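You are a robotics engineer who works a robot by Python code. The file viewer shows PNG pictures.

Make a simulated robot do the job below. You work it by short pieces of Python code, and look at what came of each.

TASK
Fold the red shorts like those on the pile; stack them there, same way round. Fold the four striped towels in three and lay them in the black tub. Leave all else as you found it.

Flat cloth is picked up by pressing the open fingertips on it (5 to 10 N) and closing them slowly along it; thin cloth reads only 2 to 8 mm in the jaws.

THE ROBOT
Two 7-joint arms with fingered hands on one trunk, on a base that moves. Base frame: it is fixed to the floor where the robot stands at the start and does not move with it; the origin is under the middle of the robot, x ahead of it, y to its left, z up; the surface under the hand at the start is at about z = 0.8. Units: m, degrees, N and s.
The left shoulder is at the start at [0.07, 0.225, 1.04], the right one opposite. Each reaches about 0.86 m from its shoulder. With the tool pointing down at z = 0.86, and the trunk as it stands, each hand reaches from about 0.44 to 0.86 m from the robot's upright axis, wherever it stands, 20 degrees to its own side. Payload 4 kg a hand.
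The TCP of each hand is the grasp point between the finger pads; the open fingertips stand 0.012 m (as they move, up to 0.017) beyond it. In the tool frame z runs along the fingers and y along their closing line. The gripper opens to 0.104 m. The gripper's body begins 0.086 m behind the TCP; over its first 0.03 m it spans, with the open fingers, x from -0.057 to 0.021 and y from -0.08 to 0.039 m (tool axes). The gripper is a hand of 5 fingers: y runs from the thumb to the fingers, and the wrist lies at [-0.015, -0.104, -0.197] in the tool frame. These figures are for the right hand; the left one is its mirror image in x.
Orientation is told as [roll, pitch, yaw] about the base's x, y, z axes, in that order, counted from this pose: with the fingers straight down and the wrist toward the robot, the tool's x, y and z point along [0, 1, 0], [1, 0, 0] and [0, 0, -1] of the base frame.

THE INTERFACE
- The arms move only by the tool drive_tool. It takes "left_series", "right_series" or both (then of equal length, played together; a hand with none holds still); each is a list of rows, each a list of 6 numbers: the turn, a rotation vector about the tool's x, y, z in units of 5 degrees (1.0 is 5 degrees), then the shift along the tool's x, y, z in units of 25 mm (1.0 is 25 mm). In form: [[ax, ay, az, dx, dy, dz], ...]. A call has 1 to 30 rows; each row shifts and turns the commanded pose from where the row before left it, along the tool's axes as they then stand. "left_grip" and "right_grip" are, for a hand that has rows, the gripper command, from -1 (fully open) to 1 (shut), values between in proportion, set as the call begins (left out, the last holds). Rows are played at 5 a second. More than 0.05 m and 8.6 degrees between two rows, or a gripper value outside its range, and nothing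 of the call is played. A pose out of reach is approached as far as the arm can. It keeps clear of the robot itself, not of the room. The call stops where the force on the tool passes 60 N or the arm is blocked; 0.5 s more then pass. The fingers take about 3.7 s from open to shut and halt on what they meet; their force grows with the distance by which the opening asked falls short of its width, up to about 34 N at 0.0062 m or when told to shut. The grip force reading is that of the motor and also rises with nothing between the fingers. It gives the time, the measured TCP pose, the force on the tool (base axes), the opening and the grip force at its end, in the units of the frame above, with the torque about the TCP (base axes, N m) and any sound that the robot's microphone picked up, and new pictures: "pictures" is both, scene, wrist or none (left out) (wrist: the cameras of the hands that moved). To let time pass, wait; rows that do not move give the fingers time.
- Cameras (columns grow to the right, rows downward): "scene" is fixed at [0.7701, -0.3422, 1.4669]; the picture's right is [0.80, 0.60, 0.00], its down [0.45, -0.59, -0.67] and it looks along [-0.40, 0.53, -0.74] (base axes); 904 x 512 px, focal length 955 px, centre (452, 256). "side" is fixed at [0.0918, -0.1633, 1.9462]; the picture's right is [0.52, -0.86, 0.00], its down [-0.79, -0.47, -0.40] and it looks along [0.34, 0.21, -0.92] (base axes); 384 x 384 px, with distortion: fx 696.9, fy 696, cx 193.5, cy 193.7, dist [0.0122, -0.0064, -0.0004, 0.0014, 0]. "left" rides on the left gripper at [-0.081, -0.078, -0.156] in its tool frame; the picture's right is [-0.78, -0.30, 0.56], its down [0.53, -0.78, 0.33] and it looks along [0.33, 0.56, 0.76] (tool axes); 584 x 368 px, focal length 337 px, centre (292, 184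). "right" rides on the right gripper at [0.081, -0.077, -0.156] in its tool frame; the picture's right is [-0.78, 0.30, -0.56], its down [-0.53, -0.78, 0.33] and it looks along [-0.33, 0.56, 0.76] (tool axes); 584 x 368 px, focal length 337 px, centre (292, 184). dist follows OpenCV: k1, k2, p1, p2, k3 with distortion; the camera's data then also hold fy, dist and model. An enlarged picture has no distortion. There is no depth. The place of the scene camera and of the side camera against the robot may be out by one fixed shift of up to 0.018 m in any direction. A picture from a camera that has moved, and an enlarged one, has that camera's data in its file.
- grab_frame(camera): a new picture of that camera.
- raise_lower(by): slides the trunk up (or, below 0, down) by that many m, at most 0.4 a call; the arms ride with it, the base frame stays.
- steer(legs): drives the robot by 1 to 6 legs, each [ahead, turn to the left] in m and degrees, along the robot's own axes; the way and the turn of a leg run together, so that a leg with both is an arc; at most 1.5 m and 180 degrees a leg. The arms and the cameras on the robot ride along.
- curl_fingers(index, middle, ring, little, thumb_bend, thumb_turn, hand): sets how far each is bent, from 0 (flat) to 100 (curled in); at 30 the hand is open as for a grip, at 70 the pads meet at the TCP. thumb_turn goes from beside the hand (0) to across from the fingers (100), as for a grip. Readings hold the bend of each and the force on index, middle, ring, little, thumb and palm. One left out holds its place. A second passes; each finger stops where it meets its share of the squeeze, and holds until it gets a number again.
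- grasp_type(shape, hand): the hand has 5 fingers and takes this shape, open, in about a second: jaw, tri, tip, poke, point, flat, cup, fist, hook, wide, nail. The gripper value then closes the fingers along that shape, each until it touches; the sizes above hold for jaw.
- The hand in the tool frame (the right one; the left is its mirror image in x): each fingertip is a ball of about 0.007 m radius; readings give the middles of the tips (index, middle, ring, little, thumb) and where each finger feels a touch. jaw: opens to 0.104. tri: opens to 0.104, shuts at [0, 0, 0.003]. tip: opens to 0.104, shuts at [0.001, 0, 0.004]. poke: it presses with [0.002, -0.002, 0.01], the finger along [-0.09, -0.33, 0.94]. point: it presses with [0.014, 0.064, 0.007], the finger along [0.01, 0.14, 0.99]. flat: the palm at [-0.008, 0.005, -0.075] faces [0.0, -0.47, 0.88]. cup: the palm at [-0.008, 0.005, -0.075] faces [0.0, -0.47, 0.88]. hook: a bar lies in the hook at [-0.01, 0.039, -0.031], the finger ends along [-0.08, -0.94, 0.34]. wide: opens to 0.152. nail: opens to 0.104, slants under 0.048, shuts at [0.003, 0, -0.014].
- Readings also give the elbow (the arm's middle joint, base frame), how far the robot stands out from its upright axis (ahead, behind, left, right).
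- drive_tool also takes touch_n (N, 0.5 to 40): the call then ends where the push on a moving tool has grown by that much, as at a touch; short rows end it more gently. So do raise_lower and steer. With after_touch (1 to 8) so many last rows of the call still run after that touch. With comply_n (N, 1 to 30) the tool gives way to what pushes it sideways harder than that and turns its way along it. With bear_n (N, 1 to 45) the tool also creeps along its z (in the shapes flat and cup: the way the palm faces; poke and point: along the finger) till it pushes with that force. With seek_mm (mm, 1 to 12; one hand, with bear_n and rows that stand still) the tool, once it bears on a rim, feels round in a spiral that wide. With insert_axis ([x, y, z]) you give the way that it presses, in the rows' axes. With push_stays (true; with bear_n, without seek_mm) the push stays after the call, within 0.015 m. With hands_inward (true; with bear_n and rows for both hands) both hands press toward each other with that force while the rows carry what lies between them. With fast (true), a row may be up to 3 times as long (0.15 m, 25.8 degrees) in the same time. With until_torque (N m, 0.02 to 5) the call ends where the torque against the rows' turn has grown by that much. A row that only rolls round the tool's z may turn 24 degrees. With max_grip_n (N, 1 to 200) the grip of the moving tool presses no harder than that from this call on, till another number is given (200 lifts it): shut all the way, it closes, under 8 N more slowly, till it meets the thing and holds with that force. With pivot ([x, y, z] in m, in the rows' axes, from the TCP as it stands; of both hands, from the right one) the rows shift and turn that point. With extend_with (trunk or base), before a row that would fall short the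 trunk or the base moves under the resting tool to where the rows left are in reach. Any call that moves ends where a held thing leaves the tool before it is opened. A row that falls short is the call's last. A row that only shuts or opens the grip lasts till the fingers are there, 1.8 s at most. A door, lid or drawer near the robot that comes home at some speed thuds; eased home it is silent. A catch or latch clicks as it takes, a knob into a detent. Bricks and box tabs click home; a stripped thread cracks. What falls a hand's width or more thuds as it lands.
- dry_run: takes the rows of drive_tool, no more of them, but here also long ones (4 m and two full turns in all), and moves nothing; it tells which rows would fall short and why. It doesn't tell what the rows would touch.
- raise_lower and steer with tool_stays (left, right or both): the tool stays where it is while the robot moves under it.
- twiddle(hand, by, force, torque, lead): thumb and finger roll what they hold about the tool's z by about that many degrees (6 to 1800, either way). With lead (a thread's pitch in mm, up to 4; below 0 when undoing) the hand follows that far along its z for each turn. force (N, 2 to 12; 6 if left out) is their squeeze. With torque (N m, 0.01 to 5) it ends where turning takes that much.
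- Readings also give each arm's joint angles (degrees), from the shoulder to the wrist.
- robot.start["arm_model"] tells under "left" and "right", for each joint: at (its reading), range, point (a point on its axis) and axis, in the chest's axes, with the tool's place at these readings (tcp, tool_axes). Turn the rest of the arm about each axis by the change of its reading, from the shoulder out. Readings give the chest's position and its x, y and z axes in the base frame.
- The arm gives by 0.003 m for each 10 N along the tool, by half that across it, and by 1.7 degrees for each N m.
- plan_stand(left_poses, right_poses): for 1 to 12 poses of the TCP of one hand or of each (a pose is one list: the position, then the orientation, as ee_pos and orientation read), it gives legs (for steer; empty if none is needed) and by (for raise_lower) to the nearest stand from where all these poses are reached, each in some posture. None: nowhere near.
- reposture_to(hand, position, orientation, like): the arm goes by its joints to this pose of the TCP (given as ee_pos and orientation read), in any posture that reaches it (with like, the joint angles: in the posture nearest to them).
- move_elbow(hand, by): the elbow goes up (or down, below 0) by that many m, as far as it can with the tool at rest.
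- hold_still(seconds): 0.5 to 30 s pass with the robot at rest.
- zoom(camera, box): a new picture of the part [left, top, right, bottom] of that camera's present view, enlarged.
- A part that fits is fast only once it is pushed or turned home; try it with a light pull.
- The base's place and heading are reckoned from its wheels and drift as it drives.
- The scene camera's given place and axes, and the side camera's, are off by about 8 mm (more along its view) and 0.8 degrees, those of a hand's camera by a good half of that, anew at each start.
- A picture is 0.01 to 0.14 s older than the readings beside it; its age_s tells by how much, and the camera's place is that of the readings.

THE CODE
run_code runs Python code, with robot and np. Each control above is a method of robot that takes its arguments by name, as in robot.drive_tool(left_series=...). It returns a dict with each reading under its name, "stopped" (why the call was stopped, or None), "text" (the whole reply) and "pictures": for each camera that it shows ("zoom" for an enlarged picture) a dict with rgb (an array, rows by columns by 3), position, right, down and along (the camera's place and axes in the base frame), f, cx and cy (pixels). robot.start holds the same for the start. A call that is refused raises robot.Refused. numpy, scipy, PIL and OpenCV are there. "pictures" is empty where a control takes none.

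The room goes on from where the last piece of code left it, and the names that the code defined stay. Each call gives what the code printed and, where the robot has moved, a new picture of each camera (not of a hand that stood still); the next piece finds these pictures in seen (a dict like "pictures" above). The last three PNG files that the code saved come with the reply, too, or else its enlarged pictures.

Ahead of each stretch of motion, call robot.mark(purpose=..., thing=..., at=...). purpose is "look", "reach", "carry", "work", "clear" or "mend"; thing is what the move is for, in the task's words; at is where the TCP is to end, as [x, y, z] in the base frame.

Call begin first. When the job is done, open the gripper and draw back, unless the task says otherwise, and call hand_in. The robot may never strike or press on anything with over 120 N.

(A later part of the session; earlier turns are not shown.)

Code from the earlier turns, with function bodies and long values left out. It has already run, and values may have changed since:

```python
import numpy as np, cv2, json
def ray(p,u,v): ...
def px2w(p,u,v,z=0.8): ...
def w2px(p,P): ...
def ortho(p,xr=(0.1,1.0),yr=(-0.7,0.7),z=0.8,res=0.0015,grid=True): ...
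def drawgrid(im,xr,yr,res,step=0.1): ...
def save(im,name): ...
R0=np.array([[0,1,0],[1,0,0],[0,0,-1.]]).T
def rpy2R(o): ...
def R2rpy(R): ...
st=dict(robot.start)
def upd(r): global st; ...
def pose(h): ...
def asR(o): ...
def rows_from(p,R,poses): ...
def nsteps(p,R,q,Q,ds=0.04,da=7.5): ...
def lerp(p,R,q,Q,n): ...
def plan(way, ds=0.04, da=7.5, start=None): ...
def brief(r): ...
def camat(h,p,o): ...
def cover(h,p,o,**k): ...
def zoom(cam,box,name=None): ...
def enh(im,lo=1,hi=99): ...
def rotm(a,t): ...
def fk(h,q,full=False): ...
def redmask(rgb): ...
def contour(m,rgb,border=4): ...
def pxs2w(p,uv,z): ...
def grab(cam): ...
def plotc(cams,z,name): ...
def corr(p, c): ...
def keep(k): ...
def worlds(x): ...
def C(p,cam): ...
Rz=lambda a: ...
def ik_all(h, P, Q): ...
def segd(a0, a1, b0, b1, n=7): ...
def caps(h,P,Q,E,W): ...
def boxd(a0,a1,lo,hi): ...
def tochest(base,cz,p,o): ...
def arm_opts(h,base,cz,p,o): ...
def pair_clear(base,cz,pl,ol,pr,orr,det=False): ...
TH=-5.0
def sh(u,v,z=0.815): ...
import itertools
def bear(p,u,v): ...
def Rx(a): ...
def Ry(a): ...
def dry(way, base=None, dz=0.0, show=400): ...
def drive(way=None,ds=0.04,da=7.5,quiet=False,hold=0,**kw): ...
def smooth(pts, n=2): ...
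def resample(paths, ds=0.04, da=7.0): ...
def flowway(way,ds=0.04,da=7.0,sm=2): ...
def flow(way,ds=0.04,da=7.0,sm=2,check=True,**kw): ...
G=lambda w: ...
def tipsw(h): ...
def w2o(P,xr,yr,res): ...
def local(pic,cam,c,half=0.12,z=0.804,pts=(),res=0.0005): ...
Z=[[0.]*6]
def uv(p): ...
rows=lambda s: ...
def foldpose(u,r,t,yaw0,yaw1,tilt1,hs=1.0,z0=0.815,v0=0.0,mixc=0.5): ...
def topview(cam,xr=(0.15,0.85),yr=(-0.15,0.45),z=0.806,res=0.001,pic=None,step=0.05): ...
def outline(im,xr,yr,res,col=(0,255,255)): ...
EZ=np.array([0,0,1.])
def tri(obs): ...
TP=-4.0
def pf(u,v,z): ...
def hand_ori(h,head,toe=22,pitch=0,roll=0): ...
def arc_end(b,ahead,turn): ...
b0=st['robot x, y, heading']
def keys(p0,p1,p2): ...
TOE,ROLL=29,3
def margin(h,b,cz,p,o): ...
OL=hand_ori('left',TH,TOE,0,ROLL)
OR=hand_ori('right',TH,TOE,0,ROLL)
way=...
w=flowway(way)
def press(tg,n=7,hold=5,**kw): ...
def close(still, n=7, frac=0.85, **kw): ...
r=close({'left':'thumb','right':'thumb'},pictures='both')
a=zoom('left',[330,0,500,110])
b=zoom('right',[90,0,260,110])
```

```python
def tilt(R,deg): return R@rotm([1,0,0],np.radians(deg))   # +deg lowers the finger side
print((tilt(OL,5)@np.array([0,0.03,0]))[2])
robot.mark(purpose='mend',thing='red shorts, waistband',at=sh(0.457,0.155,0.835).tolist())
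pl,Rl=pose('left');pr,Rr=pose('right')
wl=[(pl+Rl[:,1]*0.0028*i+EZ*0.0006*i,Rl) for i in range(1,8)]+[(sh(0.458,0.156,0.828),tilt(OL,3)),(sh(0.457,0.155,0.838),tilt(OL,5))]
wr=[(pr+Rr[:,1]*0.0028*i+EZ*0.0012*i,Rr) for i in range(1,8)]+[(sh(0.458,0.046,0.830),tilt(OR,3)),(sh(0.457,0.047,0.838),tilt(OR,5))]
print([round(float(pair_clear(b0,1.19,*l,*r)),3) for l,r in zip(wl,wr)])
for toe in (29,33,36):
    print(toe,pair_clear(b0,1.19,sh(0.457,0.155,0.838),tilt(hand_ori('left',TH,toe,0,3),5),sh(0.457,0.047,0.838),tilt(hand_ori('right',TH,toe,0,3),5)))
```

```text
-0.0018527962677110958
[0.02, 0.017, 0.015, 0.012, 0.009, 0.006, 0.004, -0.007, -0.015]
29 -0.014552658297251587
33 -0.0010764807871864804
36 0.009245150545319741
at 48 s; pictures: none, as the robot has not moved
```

```python
def ori(h,yaw,tl=0,lean=0):
    s=1 if h=='left' else -1
    return Rz(yaw)@R0@rotm([1,0,0],np.radians(tl))@rotm([0,1,0],np.radians(-s*lean))
OL2,OR2=ori('left',TH-29,5,6),ori('right',TH+29,5,6)
TIP={'left':np.array([[-0.0056,0.035,0.004],[0.011,0.035,0.004],[0.0275,0.035,0.0005],[0,-0.035,0.003]])}; TIP['right']=TIP['left']*[-1,1,1]
print(TIP['left']@OL2.T,'\n',TIP['right']@OR2.T)
PL,PR=sh(0.459,0.162,0.838),sh(0.459,0.042,0.838)
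print(pair_clear(b0,1.19,PL,OL2,PR,OR2))
print([uv(PL+OL2@t) for t in TIP['left']],[uv(PR+OR2@t) for t in TIP['right']])
```

```text
[[ 0.025 -0.024 -0.006]
 [ 0.034 -0.011 -0.008]
 [ 0.044  0.003 -0.006]
 [-0.029  0.019  0.   ]] 
 [[ 0.029  0.02  -0.006]
 [ 0.036  0.004 -0.008]
 [ 0.043 -0.011 -0.006]
 [-0.032 -0.014  0.   ]]
0.009016785116243528
[array([0.486, 0.14 ]), array([0.494, 0.155]), array([0.502, 0.169]), array([0.428, 0.179])] [array([0.486, 0.064]), array([0.494, 0.049]), array([0.502, 0.035]), array([0.428, 0.025])]
at 48 s; pictures: none, as the robot has not moved
```

```python
OL2,OR2=ori('left',TH-31,3.5,3),ori('right',TH+31,3.5,3)
PL,PR=sh(0.460,0.162,0.836),sh(0.460,0.042,0.836)
robot.mark(purpose='mend',thing='red shorts, waistband',at=PL.tolist())
wl=[(pl+Rl[:,1]*0.0028*i+EZ*0.0008*i,Rl) for i in range(1,7)]+[(sh(0.460,0.162,0.829),OL2),(PL,OL2)]
wr=[(pr+Rr[:,1]*0.0028*i+EZ*0.0015*i,Rr) for i in range(1,7)]+[(sh(0.460,0.042,0.830),OR2),(PR,OR2)]
print(dry({'left':wl,'right':wr}))
r=drive({'left':wl,'right':wr},hold=1,left_grip=G(0.055),right_grip=G(0.055),max_grip_n=20,pictures='both')
save(np.hstack([local(r['pictures'][h],h,pose(h)[0],z=0.806,pts=np.vstack([tipsw('left'),tipsw('right')]),half=0.14) for h in ('left','right')]),'a.png')
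save(enh(zoom('scene',[700,350,904,512])['rgb']),'b.png')
```

```text
every row is in reach
stopped: None t 51.0
  left [0.7463, 0.1186, 0.8309] [-3.0, 3.9, -35.8] F [-0.2, -0.9, 0.9] w 0.056 gf 0.0 ff [0.0, 0.0, 0.0, 0.0, 0.1, 0.1] q [62.3, 19.2, -62.6, 55.8, 66.3, -56.2, -8.0] elb [0.408, 0.327, 1.051]
  right [0.7346, -0.004, 0.8343] [2.7, 3.3, 26.0] F [1.8, -0.8, -1.9] w 0.0549 gf 0.0 ff [0.1, 0.0, 0.1, 0.0, 0.1, 0.0] q [73.0, 16.0, -88.8, 62.8, 62.5, -48.1, 31.1] elb [0.449, -0.285, 1.097]
  chest [0.0622, 0.0007, 1.1909] base [0.0649, -0.001, 1.7]
at 51 s; pictures: scene, right, left, side, a.png, b.png
```

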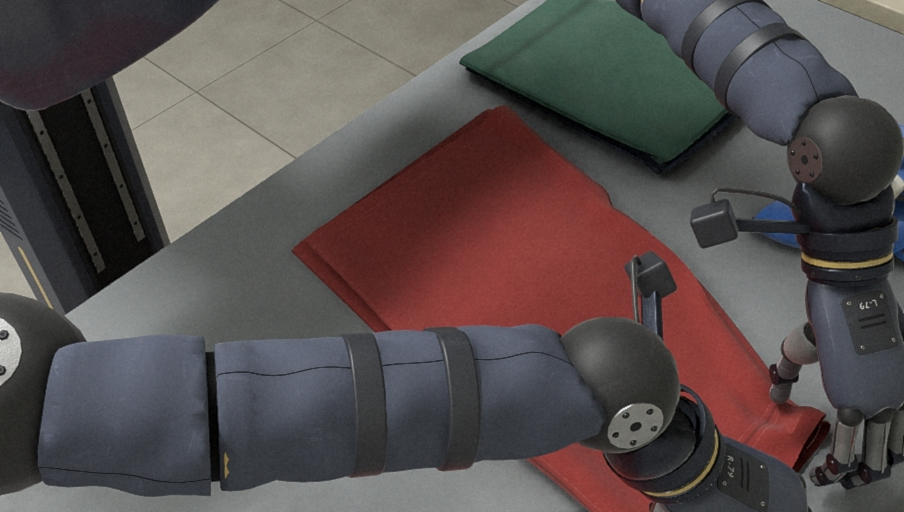

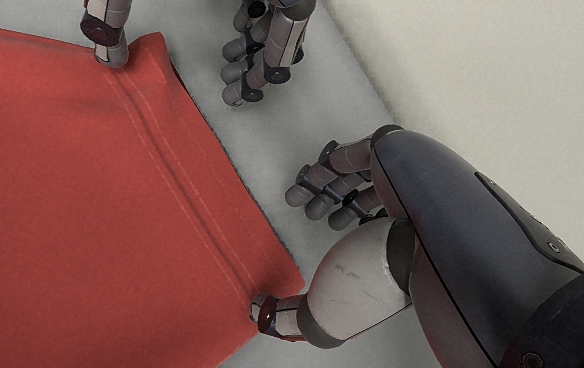

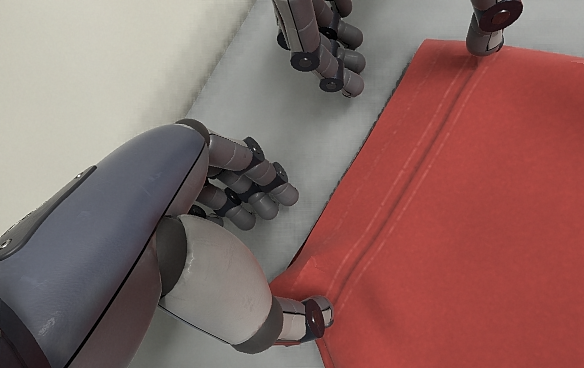

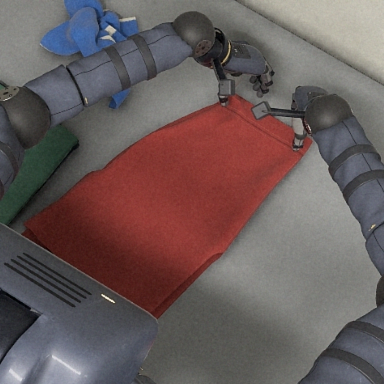

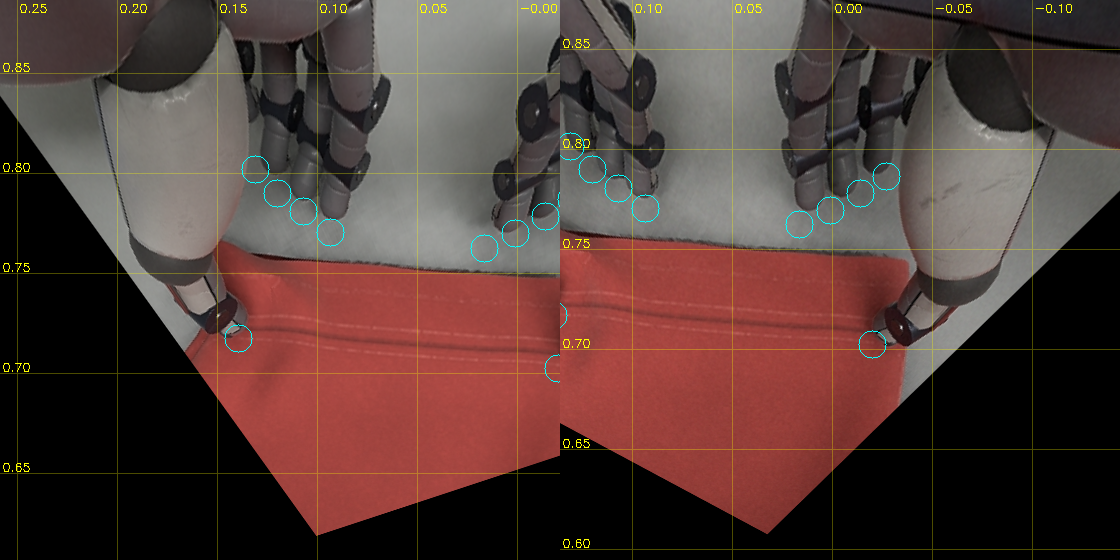

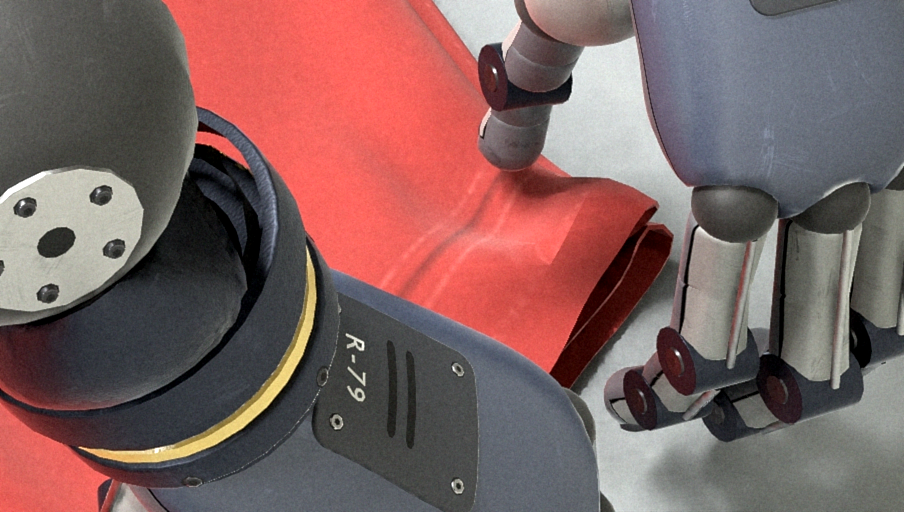

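```python
def closerows(h,still,dz,n_extra=2,maxs=0.2,w=None):
    # keep the still side's tip in place and the moving side dz lower
    p,R=pose(h); hs0=(st[h+'_width'] if w is None else w)/2+0.007; sg=-1 if still=='thumb' else 1
    T=p+R@np.array([0,sg*hs0,0.003]); a0=np.arcsin(min(dz/(2*hs0),maxs)); out=[]; hs=hs0
    while hs>0.0101:
        hs=max(hs-0.0028,0.010); a=np.arcsin(min(dz/(2*hs),maxs)); Q=R@rotm([1,0,0],-sg*(a-a0))
        out.append((T-Q@np.array([0,sg*hs,0.003]),Q))
    return out
def close2(still,dz,n=7,**kw):
    rs={h:rows_from(*pose(h),closerows(h,s,dz)) for h,s in still.items()}; m=max(len(v) for v in rs.values())+3
    a={}
    for h,v in rs.items(): a[h+'_series']=v+Z*(m-len(v)); a[h+'_grip']=1
    r=upd(robot.drive_tool(**a,bear_n=n,**kw)); brief(r)
    if 'short' in r['text']: print([l for l in r['text'].split('\n') if 'short' in l])
    return r
robot.mark(purpose='mend',thing='red shorts, waistband',at=sh(0.435,0.172,0.813).tolist())
r=press({'left':(sh(0.456,0.159,0.817),OL2),'right':(sh(0.455,0.043,0.817),OR2)},n=8)
print(tipsw('left'),tipsw('right'))
r=close2({'left':'thumb','right':'thumb'},0.0043,n=8,pictures='both')
print(tipsw('left'),tipsw('right'))
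a=zoom('left',[180,130,400,340]);b=zoom('right',[190,130,410,340]); 
a2=zoom('left',[310,0,520,130]);b2=zoom('right',[70,0,280,130]); save(np.vstack([np.hstack([a['rgb'],b['rgb']]),np.hstack([enh(a2['rgb']),enh(b2['rgb'])])]),'a.png')
save(enh(zoom('scene',[700,350,904,512])['rgb']),'b.png')
```

```text
stopped: None t 52.9
  left [0.7411, 0.1131, 0.8139] [-2.7, 3.2, -36.3] F [0.2, 0.3, 7.3] w 0.0559 gf 0.1 ff [0.0, 4.9, 0.1, 0.1, 0.0, 0.0] q [60.3, 18.8, -62.8, 55.8, 65.3, -53.9, -8.5] elb [0.404, 0.325, 1.042]
  right [0.7315, -0.002, 0.8136] [2.9, 3.4, 26.0] F [0.9, -1.9, 8.2] w 0.0549 gf 0.0 ff [0.0, 5.0, 0.0, 0.1, 0.2, 0.0] q [70.9, 14.8, -88.7, 60.4, 61.7, -46.4, 30.4] elb [0.446, -0.279, 1.085]
  chest [0.0603, 0.0004, 1.191] base [0.0649, -0.001, 1.7]
[[0.765 0.088 0.809]
 [0.775 0.101 0.807]
 [0.785 0.114 0.81 ]
 [0.797 0.125 0.822]
 [0.712 0.134 0.813]] [[ 0.759  0.019  0.808]
 [ 0.767  0.003  0.808]
 [ 0.775 -0.012  0.811]
 [ 0.784 -0.025  0.821]
 [ 0.699 -0.018  0.813]]
stopped: None t 55.8
  left [0.7209, 0.1255, 0.8139] [-3.0, 11.5, -36.7] F [0.2, -3.4, 6.3] w 0.0027 gf 20.1 ff [0.0, 0.0, 0.0, 0.0, 0.0, 0.0] q [62.4, 18.3, -64.4, 54.9, 65.7, -62.3, -7.2] elb [0.41, 0.322, 1.051]
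  right [0.7092, -0.0099, 0.814] [3.3, 11.3, 26.3] F [0.0, 2.4, 6.6] w 0.0 gf 19.7 ff [0.9, 0.0, 0.1, 0.0, 0.0, 0.0] q [71.8, 14.2, -88.2, 59.8, 67.5, -54.3, 26.8] elb [0.449, -0.275, 1.09]
  chest [0.0602, 0.0007, 1.1909] base [0.0649, -0.001, 1.7]
[[0.724 0.114 0.808]
 [0.731 0.132 0.809]
 [0.738 0.146 0.812]
 [0.751 0.157 0.823]
 [0.713 0.129 0.814]] [[ 0.714 -0.001  0.808]
 [ 0.719 -0.017  0.806]
 [ 0.722 -0.035  0.812]
 [ 0.73  -0.047  0.823]
 [ 0.699 -0.014  0.812]]
at 56 s; pictures: scene, right, left, side, a.png, b.png
```

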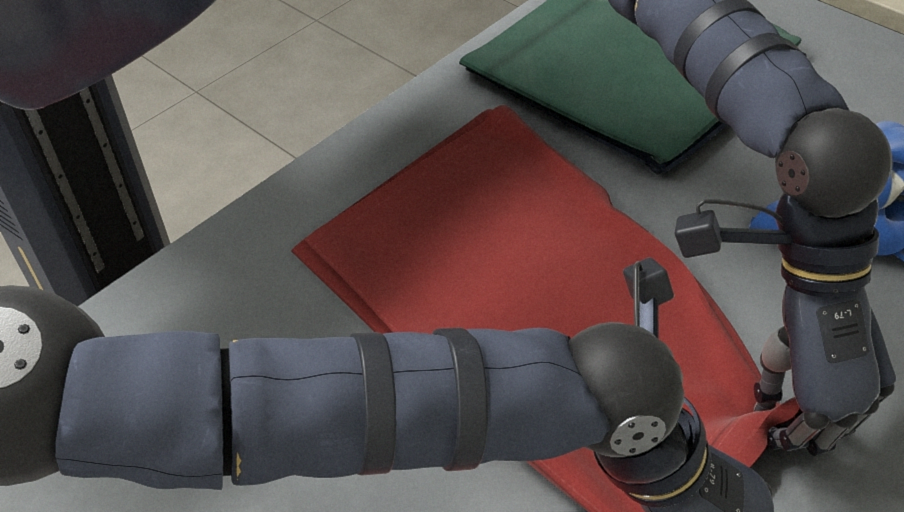

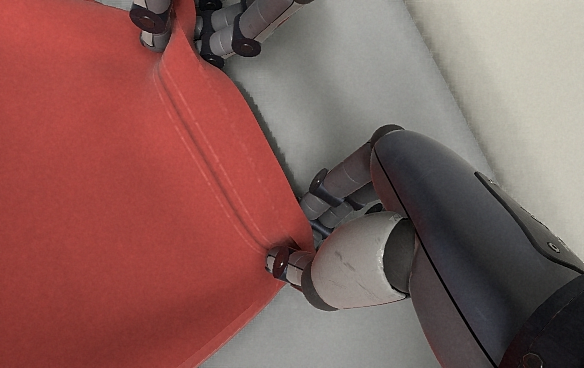

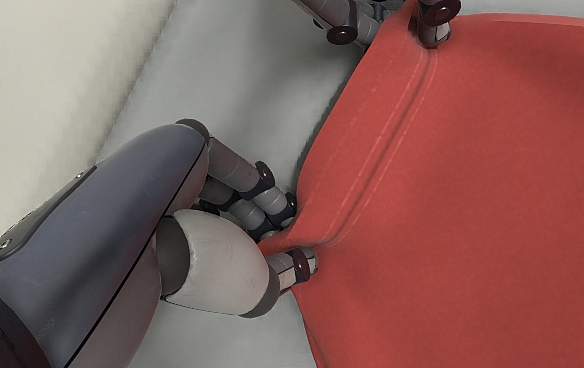

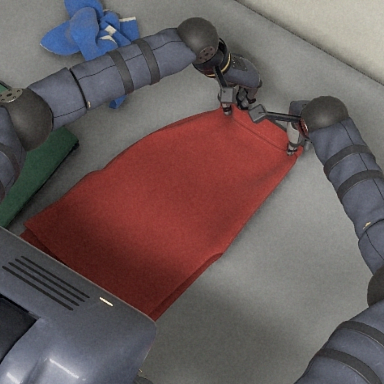

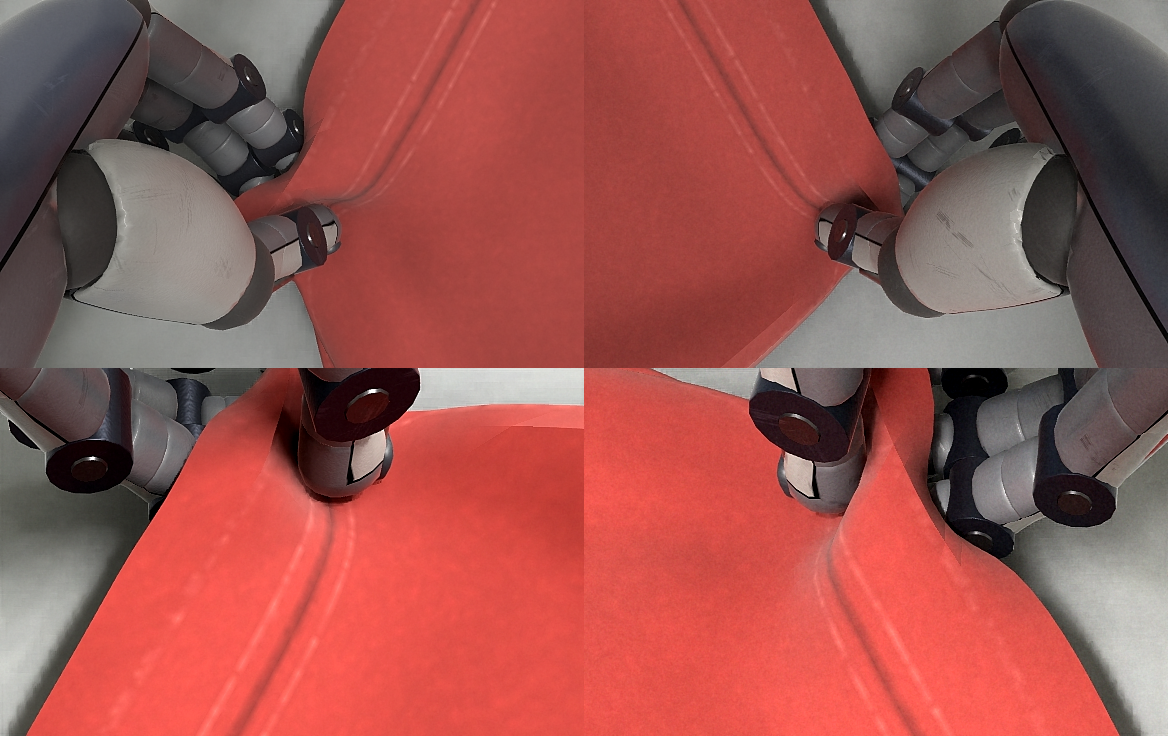

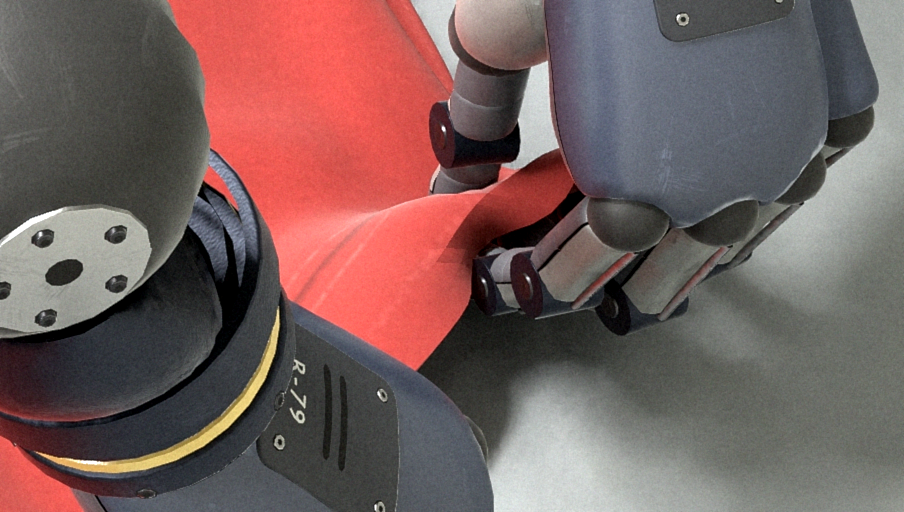

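```python
pl,Rl=pose('left');pr,Rr=pose('right'); GL,GR=(pl,Rl),(pr,Rr)
mid0=(pl+pr)/2
def pairpose(mid,head,pitch,ref=None,head0=TH):
    (pl,Rl),(pr,Rr)=ref; m=(pl+pr)/2
    T=Rz(head)@Ry(pitch)@Rz(-head0); Tp=Rz(head-head0)
    return (np.array(mid)+Tp@(pl-m),T@Rl),(np.array(mid)+Tp@(pr-m),T@Rr)
def pairway(keys,ref,head0=TH):
    ps=[pairpose(*k,ref=ref,head0=head0) for k in keys]; return {'left':[p[0] for p in ps],'right':[p[1] for p in ps]}
REF=(GL,GR)
robot.mark(purpose='carry',thing='red shorts to the pile',at=(pl+[-0.05,0,0.14]).tolist())
r=flow(pairway([(mid0+[-0.005,0,0.04],TH,-6),(mid0+[-0.05,0.005,0.14],TH,-22)],REF),ds=0.022,pictures='both')
save(enh(zoom('scene',[560,200,904,512])['rgb']),'b.png')
```

```text
stopped: None t 57.9
  left [0.6704, 0.1313, 0.9483] [8.4, -7.2, -36.2] F [-1.1, -4.2, -0.6] w 0.0008 gf 20.3 ff [0.0, 0.1, 0.0, 0.0, 0.0, 0.0] q [60.0, 38.1, -60.0, 101.0, 48.5, -63.3, 16.3] elb [0.359, 0.424, 1.0651]
  right [0.6589, -0.0049, 0.9487] [-7.9, -7.3, 26.1] F [0.8, 3.5, -1.2] w 0.0 gf 19.6 ff [0.0, 0.0, 0.0, 0.0, 0.0, 0.0] q [80.8, 27.0, -89.0, 100.8, 40.6, -67.1, 56.3] elb [0.441, -0.346, 1.143]
  chest [0.0619, 0.0008, 1.1909] base [0.0649, -0.001, 1.7]
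at 58 s; pictures: scene, right, left, side, b.png
```

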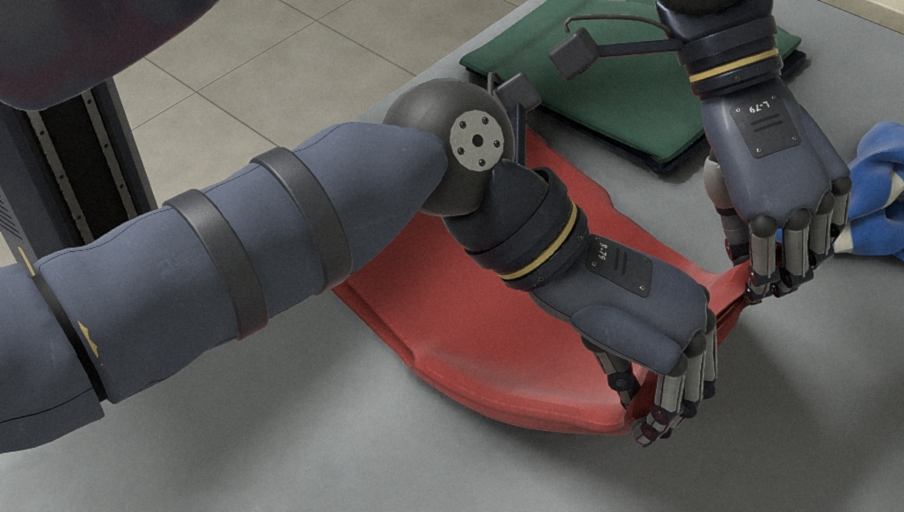

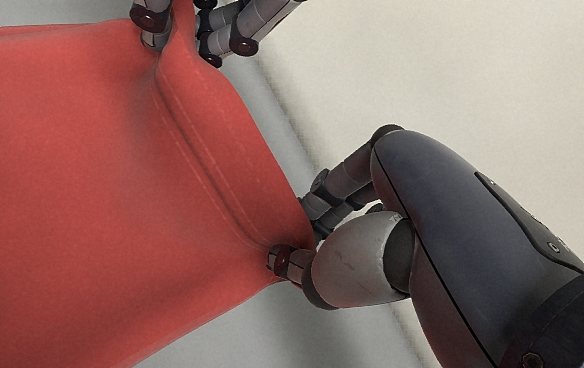

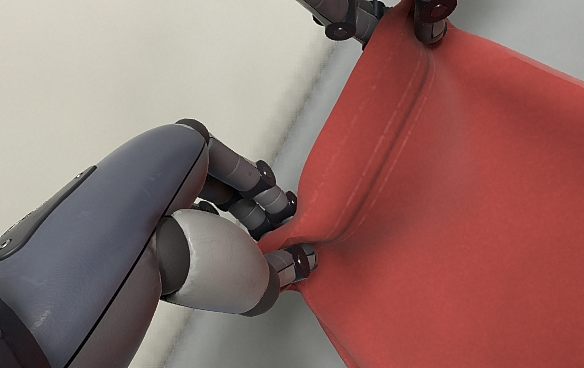

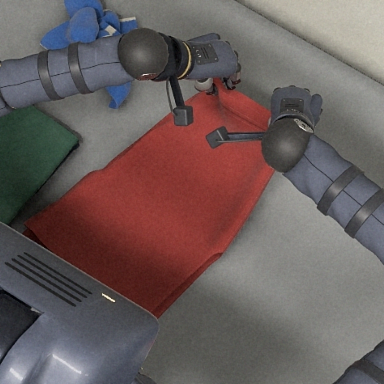

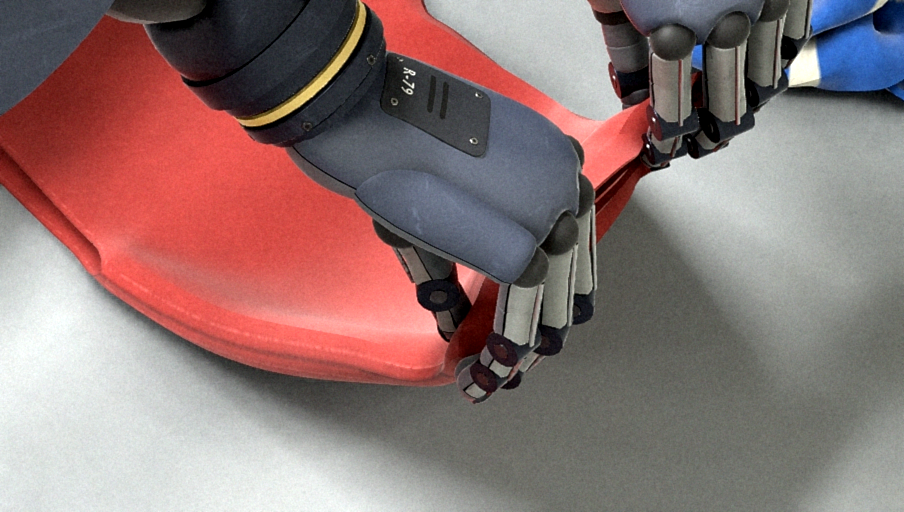

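```python
d=GL[0]-GR[0]; d/=np.linalg.norm(d)
REF=((GL[0]-0.0015*d,GL[1]),(GR[0]+0.0015*d,GR[1]))
robot.mark(purpose='carry',thing='red shorts to the pile',at=[0.30,0.50,1.32])
r=flow(pairway([((0.58,0.07,1.12),TH,-32),((0.60,0.09,1.32),TH,-36)],REF),ds=0.03,pictures='both')
```

```text
stopped: None t 62.0
  left [0.6061, 0.1571, 1.3208] [16.1, -19.0, -38.1] F [0.0, -1.1, -1.0] w 0.0006 gf 19.4 ff [0.0, 0.0, 0.1, 0.0, 0.0, 0.0] q [97.2, 36.9, -43.6, 102.8, 69.7, -92.5, 15.7] elb [0.389, 0.422, 1.239]
  right [0.5947, 0.024, 1.3199] [-16.0, -19.4, 27.7] F [1.1, 2.2, -2.0] w 0.0 gf 19.8 ff [0.0, 0.0, 0.0, 0.0, 0.1, 0.0] q [116.0, 17.9, -68.9, 97.3, 63.8, -93.6, 47.2] elb [0.425, -0.298, 1.337]
  chest [0.0626, 0.0009, 1.1904] base [0.0649, -0.001, 1.7]
at 62 s; pictures: scene, right, left, side
```

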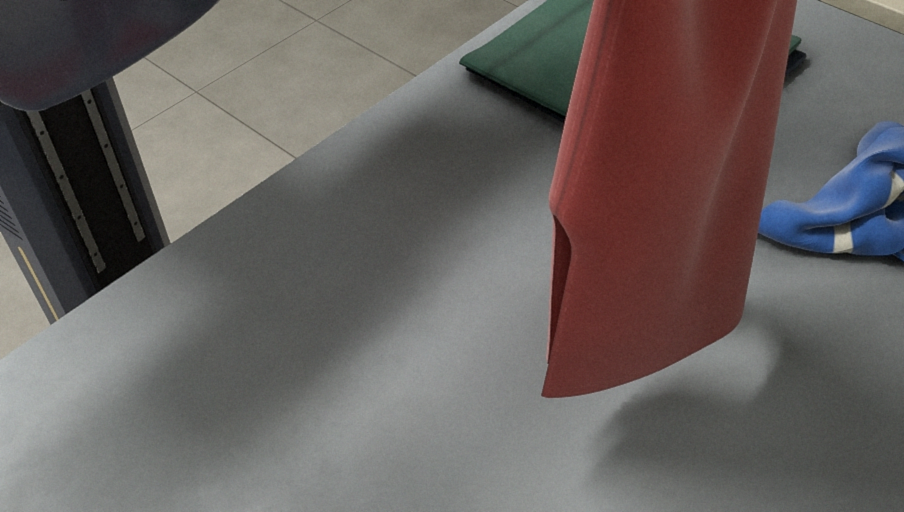

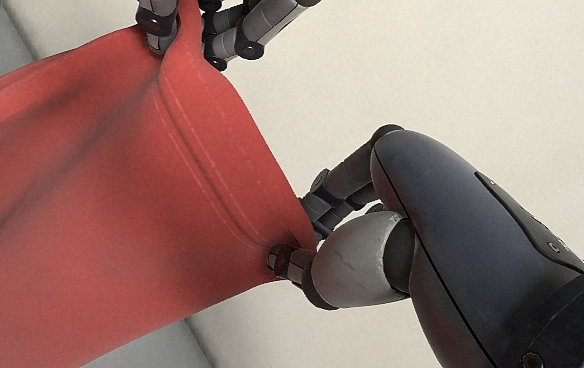

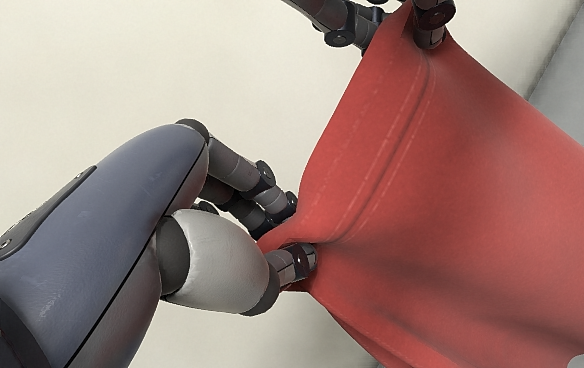

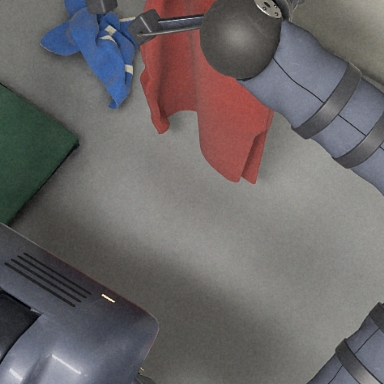

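```python
sc=C(seen['scene'],'scene'); sd=C(seen['side'],'side')
print('inner hem',tri([(sc,543,396),(sd,255,183)]))
bn=arc_end(st['robot x, y, heading'],-0.09,45); print(bn)
ks=[(pf(-0.33,0.095,1.30),TP+10,-30),(pf(-0.33,0.095,1.20),TP,-30),(pf(-0.2,0.095,1.17),TP,-32),(pf(0.0,0.095,1.08),TP,-35),(pf(-0.12,0.095,0.98),TP,-35),(pf(-0.235,0.095,0.86),TP,-35),(pf(-0.30,0.095,0.87),TP,-30)]
for k in ks:
    L,R_=pairpose(*k,ref=REF); print(np.round(k[0],3),round(float(pair_clear(bn,1.19,*L,*R_)),3),round(margin('left',bn,1.19,*L),3),round(margin('right',bn,1.19,*R_),3))
```

```text
inner hem (array([0.58 , 0.   , 0.873]), [0.4, 0.2])
(np.float64(-0.015097113756547278), np.float64(-0.03695212844035082), 46.7)
[0.191 0.442 1.3  ] -0.004 0.125 0.008
[0.191 0.442 1.2  ] -0.004 0.135 0.005
[0.321 0.433 1.17 ] -0.004 0.126 0.038
[0.521 0.419 1.08 ] -0.004 0.069 0.085
[0.401 0.427 0.98 ] -0.004 0.115 0.063
[0.286 0.435 0.86 ] -0.004 0.128 0.029
[0.221 0.44  0.87 ] -0.004 0.138 0.014
at 62 s; pictures: none, as the robot has not moved
```

```python
ks=[(pf(-0.31,0.095,1.30),TP+8,-30),(pf(-0.31,0.095,1.20),TP,-30),(pf(-0.2,0.095,1.17),TP,-32),(pf(0.0,0.095,1.08),TP,-35),(pf(-0.12,0.095,0.98),TP,-35),(pf(-0.235,0.095,0.86),TP,-35),(pf(-0.30,0.095,0.87),TP,-30)]
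ok=None
for ah,tu in [(-0.10,49),(-0.11,52),(-0.09,52)]:
    bn=arc_end(st['robot x, y, heading'],ah,tu)
    t=dry(pairway(ks,REF),bn); print(ah,tu,t,[(round(margin('left',bn,1.19,*pairpose(*k,ref=REF)[0]),3),round(margin('right',bn,1.19,*pairpose(*k,ref=REF)[1]),3)) for k in ks])
    if ok is None and 'every' in t: ok=(ah,tu)
if ok:
    robot.mark(purpose='carry',thing='red shorts to the pile',at=[0.2,0.46,1.32])
    r=upd(robot.steer(legs=[list(ok)])); brief(r)
```

```text
-0.1 49 left hand would fall short: row 4 (row 4: joint 4 at its end (1 is at the shoulder); short by 0.034 m and 0.0 degrees; another posture of the arm reaches the last pose; with extend_with the robot looks for a place from which the rows are in reach) [(0.127, 0.017), (0.133, 0.016), (0.116, 0.044), (-1, 0.093), (0.102, 0.07), (0.119, 0.038), (0.131, 0.026)]
-0.11 52 left hand would fall short: row 4, 5 (row 4: the arm is stretched; short by 0.073 m and 1.0 degrees; another posture of the arm reaches the last pose; with extend_with the robot looks for a place from which the rows are in reach) [(0.12, 0.023), (0.126, 0.02), (0.107, 0.049), (-1, 0.089), (0.09, 0.072), (0.111, 0.044), (0.124, 0.034)]
-0.09 52 left hand would fall short: row 4 (row 4: the arm is stretched; short by 0.04 m and 1.0 degrees; another posture of the arm reaches the last pose; with extend_with the robot looks for a place from which the rows are in reach) [(0.124, 0.019), (0.13, 0.015), (0.112, 0.043), (-1, 0.086), (0.097, 0.067), (0.116, 0.038), (0.127, 0.027)]
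at 65 s; pictures: scene, side
```

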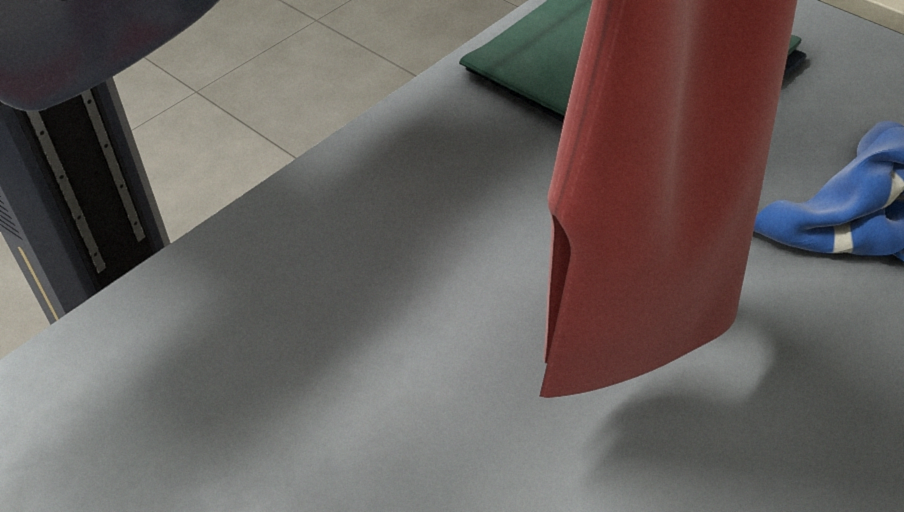

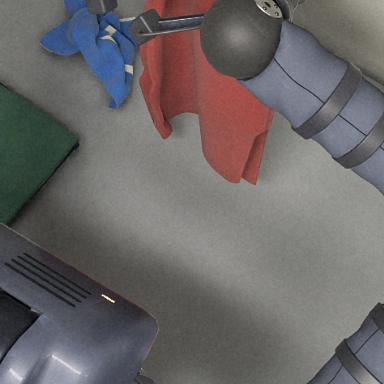

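```python
ks=[(pf(-0.31,0.095,1.20),TP,-25),(pf(0.035,0.095,1.06),TP,-48),(pf(-0.235,0.095,0.86),TP,-32),(pf(-0.29,0.095,0.87),TP,-28)]
KP=[pairpose(*k,ref=REF) for k in ks]
def reachm(h,b,cz,p,o):
    P,Q=tochest(b,cz,p,o); _,_,W=ik_all(h,P,Q); return 0.636-np.linalg.norm(W-[0.07,0.225*(1 if h=='left' else -1),0])
res_=[]
for bx,by,th in itertools.product(np.arange(-0.16,0.08,0.03),np.arange(-0.08,0.2,0.04),range(20,60,5)):
    b=(bx,by,th)
    m=[min(margin('left',b,1.19,*L),margin('right',b,1.19,*R_),reachm('left',b,1.19,*L),reachm('right',b,1.19,*R_)) for L,R_ in KP]
    res_.append((round(min(m),3),np.round(b,2).tolist(),np.round(m,3)))
res_.sort(key=lambda r:-r[0])
for r_ in res_[:8]: print(r_)
print()
for r_ in [q for q in res_ if q[1][1]<=-0.03][:6]: print(r_)
print()
for r_ in [q for q in res_ if abs(q[1][1])<=0.01][:4]: print(r_)
```

```text
(0.062, [-0.16, 0.2, 20.0], array([0.062, 0.074, 0.075, 0.064]))
(0.056, [-0.13, 0.2, 25.0], array([0.058, 0.083, 0.06 , 0.056]))
(0.054, [-0.13, 0.2, 20.0], array([0.054, 0.103, 0.065, 0.054]))
(np.float64(0.053), [-0.16, 0.2, 25.0], array([0.066, 0.053, 0.067, 0.065]))
(np.float64(0.052), [-0.13, 0.16, 30.0], array([0.055, 0.052, 0.06 , 0.056]))
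(0.052, [-0.1, 0.16, 35.0], array([0.052, 0.061, 0.052, 0.053]))
(0.051, [-0.16, 0.16, 20.0], array([0.051, 0.064, 0.068, 0.06 ]))
(0.051, [-0.13, 0.2, 30.0], array([0.064, 0.062, 0.051, 0.057]))

(0.01, [0.02, -0.04, 50.0], array([0.01 , 0.011, 0.027, 0.016]))
(np.float64(0.008), [-0.01, -0.04, 45.0], array([0.012, 0.008, 0.031, 0.016]))
(0.008, [0.05, -0.04, 55.0], array([0.008, 0.014, 0.026, 0.014]))
(np.float64(0.004), [-0.04, -0.04, 40.0], array([0.012, 0.004, 0.033, 0.017]))
(0.004, [-0.01, -0.04, 40.0], array([0.004, 0.028, 0.021, 0.006]))
(0.003, [0.02, -0.04, 45.0], array([0.003, 0.032, 0.018, 0.005]))

(0.02, [-0.07, 0.0, 35.0], array([0.02 , 0.022, 0.04 , 0.026]))
(0.017, [-0.04, 0.0, 40.0], array([0.017, 0.027, 0.037, 0.022]))
(np.float64(0.016), [-0.1, 0.0, 30.0], array([0.019, 0.016, 0.037, 0.026]))
(0.016, [-0.01, 0.0, 45.0], array([0.016, 0.031, 0.035, 0.02 ]))
at 65 s; pictures: none, as the robot has not moved
```

```python
ks=[(pf(-0.30,0.095,1.30),TP+10,-28),(pf(-0.31,0.095,1.20),TP,-25),(pf(-0.15,0.095,1.15),TP,-36),(pf(0.035,0.095,1.06),TP,-48),(pf(-0.12,0.095,0.98),TP,-42),(pf(-0.235,0.095,0.86),TP,-32),(pf(-0.29,0.095,0.87),TP,-28)]
ok=None
for ah,tu in [(-0.055,47),(-0.07,46),(-0.05,50),(-0.08,42)]:
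    bn=arc_end(st['robot x, y, heading'],ah,tu)
    t=dry(pairway(ks,REF),bn); print(ah,tu,np.round(bn,3),t,[round(reachm('left',bn,1.19,*pairpose(*k,ref=REF)[0]),3) for k in ks][3],[round(margin('right',bn,1.19,*pairpose(*k,ref=REF)[1]),3) for k in ks])
    if ok is None and 'every' in t: ok=(ah,tu)
if ok:
    robot.mark(purpose='carry',thing='red shorts to the pile',at=[0.23,0.48,1.32])
    r=upd(robot.steer(legs=[list(ok)])); brief(r)
```

```text
-0.055 47 [ 0.017 -0.024 48.7  ] every row is in reach 0.024 [0.014, 0.01, 0.043, 0.068, 0.05, 0.028, 0.016]
-0.07 46 [ 0.003 -0.029 47.7  ] every row is in reach 0.014 [0.017, 0.013, 0.045, 0.076, 0.052, 0.03, 0.019]
-0.05 50 [ 0.022 -0.023 51.7  ] every row is in reach 0.016 [0.017, 0.013, 0.044, 0.061, 0.05, 0.031, 0.021]
-0.08 42 [-0.007 -0.031 43.7  ] every row is in reach 0.021 [0.013, 0.01, 0.044, 0.078, 0.051, 0.029, 0.013]
stopped: None t 70.5
  left [0.2699, 0.4818, 1.3204] [16.1, -19.0, 8.9] F [1.4, 0.0, -0.9] w 0.0002 gf 20.8 ff [0.1, 0.0, 0.0, 0.1, 0.0, 0.1] q [97.1, 36.9, -43.6, 102.9, 69.6, -92.5, 15.7] elb [-0.072, 0.504, 1.239]
  right [0.3596, 0.3827, 1.3205] [-15.9, -19.3, 74.5] F [-0.5, 1.9, 0.2] w 0.0 gf 19.7 ff [0.0, 0.0, 0.0, 0.1, 0.0, 0.1] q [116.0, 17.9, -68.8, 97.1, 63.8, -93.7, 47.1] elb [0.478, 0.039, 1.337]
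  chest [0.0128, -0.0219, 1.1904] base [0.0075, -0.0224, 48.7]
at 71 s; pictures: scene, right, left, side
```

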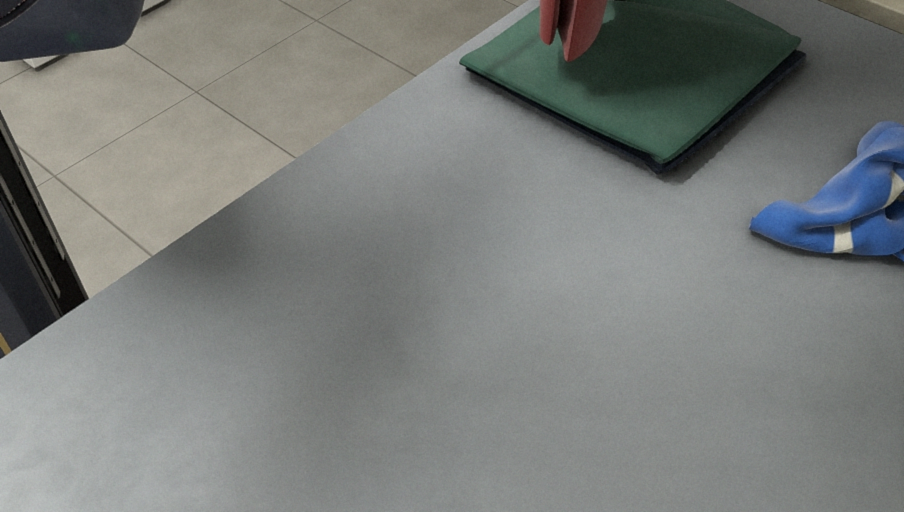

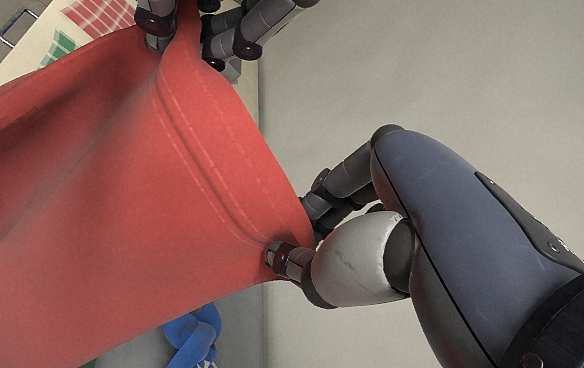

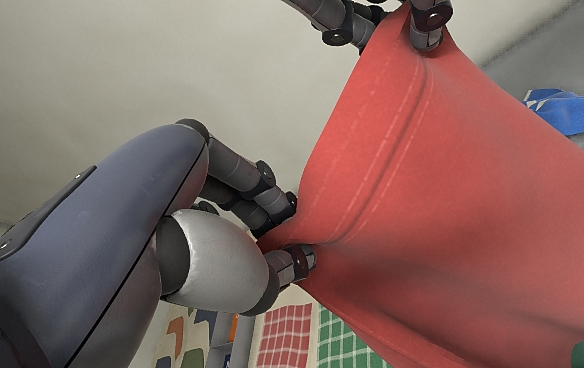

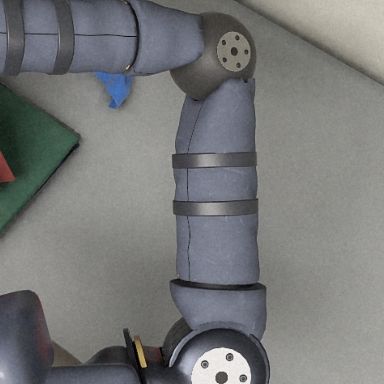

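```python
for p in [(256,184),(238,182),(215,170),(201,148),(199,118),(190,112),(175,115),(163,122),(172,137),(163,138)]:
    P=px2w(sd,*p,0.873); print(p,P[:2], Rz(5)@(P-[0.60,0.09,0]))
for u,hd in [(-0.33,0),(-0.35,0),(-0.35,10),(-0.37,10)]:
    print(u,hd,dry(pairway([(pf(u,0.095,1.31),TP+hd+8,-28),(pf(u,0.095,1.19),TP+hd,-25)],REF),show=200))
```

```text
(256, 184) [ 0.58  -0.002] [-0.012 -0.093  0.873]
(238, 182) [0.567 0.026] [-0.027 -0.066  0.873]
(215, 170) [0.566 0.072] [-0.032 -0.021  0.873]
(201, 148) [0.591 0.115] [-0.012  0.024  0.873]
(199, 118) [0.641 0.149] [0.035 0.062 0.873]
(190, 112) [0.643 0.169] [0.036 0.083 0.873]
(175, 115) [0.624 0.189] [0.015 0.101 0.873]
(163, 122) [0.6 0.2] [-0.009  0.109  0.873]
(172, 137) [0.583 0.17 ] [-0.024  0.078  0.873]
(163, 138) [0.573 0.182] [-0.035  0.09   0.873]
-0.33 0 right hand would fall short: row 1, 2 (row 1: the arm would meet the robot's body; short by 0.004 m and 1.0 degrees; the last pose is in reach with the trunk moved by 0.05 m; with extend_with the robo
-0.35 0 right hand would fall short: row 1, 2 (row 1: the arm would meet the robot's body; short by 0.017 m and 4.0 degrees; no clear posture reaches the last pose from here; it does with the base -0.1 m ahea
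-0.35 10 every row is in reach
-0.37 10 right hand would fall short: row 2 (row 2: the arm would meet the robot's body; short by 0.1 m and 7.0 degrees; the last pose is in reach with the trunk moved by 0.1 m; with extend_with the robot look
at 74 s; pictures: scene, side
```

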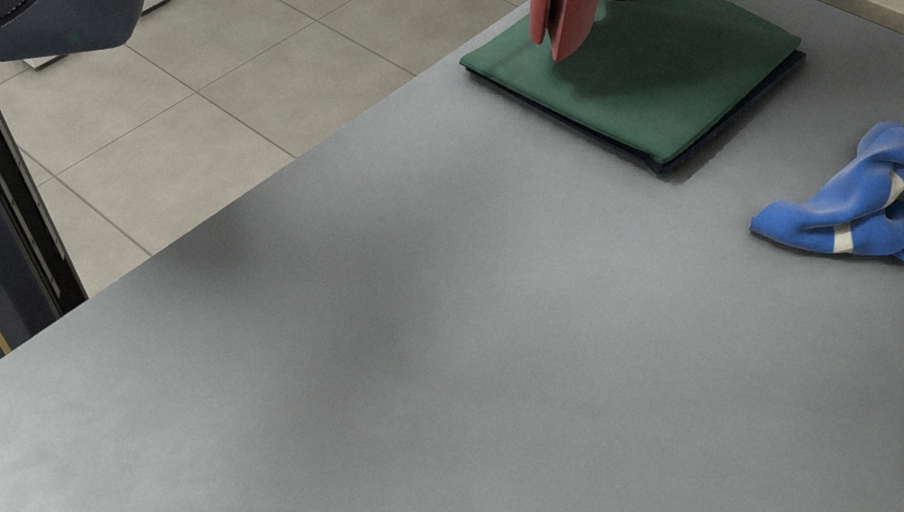

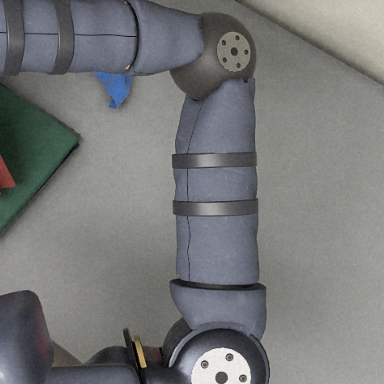

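```python
def pairpose(mid,head,pitch,roll=0,ref=None,head0=TH):
    (pl,Rl),(pr,Rr)=ref; m=(pl+pr)/2
    T=Rz(head)@Rx(roll)@Ry(pitch)@Rz(-head0); Tp=Rz(head)@Rx(roll)@Rz(-head0)
    return (np.array(mid)+Tp@(pl-m),T@Rl),(np.array(mid)+Tp@(pr-m),T@Rr)
def laykey(s,phi,pitch,back=0.0,up=0.0):
    X=np.array([0.24,0.095]); B=np.array([s,0.16]); n=np.array([np.cos(np.radians(phi)),np.sin(np.radians(phi))])
    d=(X-B)@n; f=X-(d+back)*n
    return (pf(f[0],f[1],0.835+d+0.012+up),TP+phi,pitch,-phi)
k0=laykey(-0.195,-13,-32,back=0.05,up=0.045); print(k0)
print(dry(pairway([k0,laykey(-0.195,-13,-32),laykey(-0.1,-11,-40),laykey(0.0,0,-48,back=-0.02)],REF)))
robot.mark(purpose='carry',thing='red shorts to the pile',at=pairpose(*k0,ref=REF)[0][0].tolist())
r=flow(pairway([k0],REF),ds=0.02,da=4,hold=3,pictures='both')
save(enh(zoom('scene',[440,0,840,200])['rgb']),'a.png')
```

```text
(array([0.293, 0.545, 1.33 ]), -17.0, -32, 13)
left hand would fall short: row 1, 2 (row 1: the arm is stretched; short by 0.005 m and 2.0 degrees; another posture of the arm reaches the last pose; with extend_with the robot looks for a place from which the rows are in reach)
right hand would fall short: row 1, 2 (row 1: the arm would meet the robot's body; short by 0.031 m and 15.0 degrees; another posture of the arm reaches the last pose; with extend_with the robot looks for a place from which the rows are in reach)
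Traceback (most recent call last):
  File "code47", line 13, in <module>
    r=flow(pairway([k0],REF),ds=0.02,da=4,hold=3,pictures='both')
  File "code17", line 43, in flow
    if 'every row is in reach' not in t: raise RuntimeError('not moved: '+t)
                                         ^^^^^^^^^^^^^^^^^^^^^^^^^^^^^^^^^^^
RuntimeError: not moved: left hand would fall short: row 15 (row 15: the arm is stretched; short by 0.005 m and 2.0 degrees; the last pose is in reach with the trunk moved by 0.15 m; with extend_with the robot looks for a place from which the rows are in reach)
right hand would fall short: row 12, 13, 14, 15 (row 12: the arm would meet the robot's body; short by 0.006 m and 2.0 degrees; no clear posture reaches the last pose from here; with extend_with the robot looks for a place from which the rows are in reach)
at 77 s; pictures: scene, side
```

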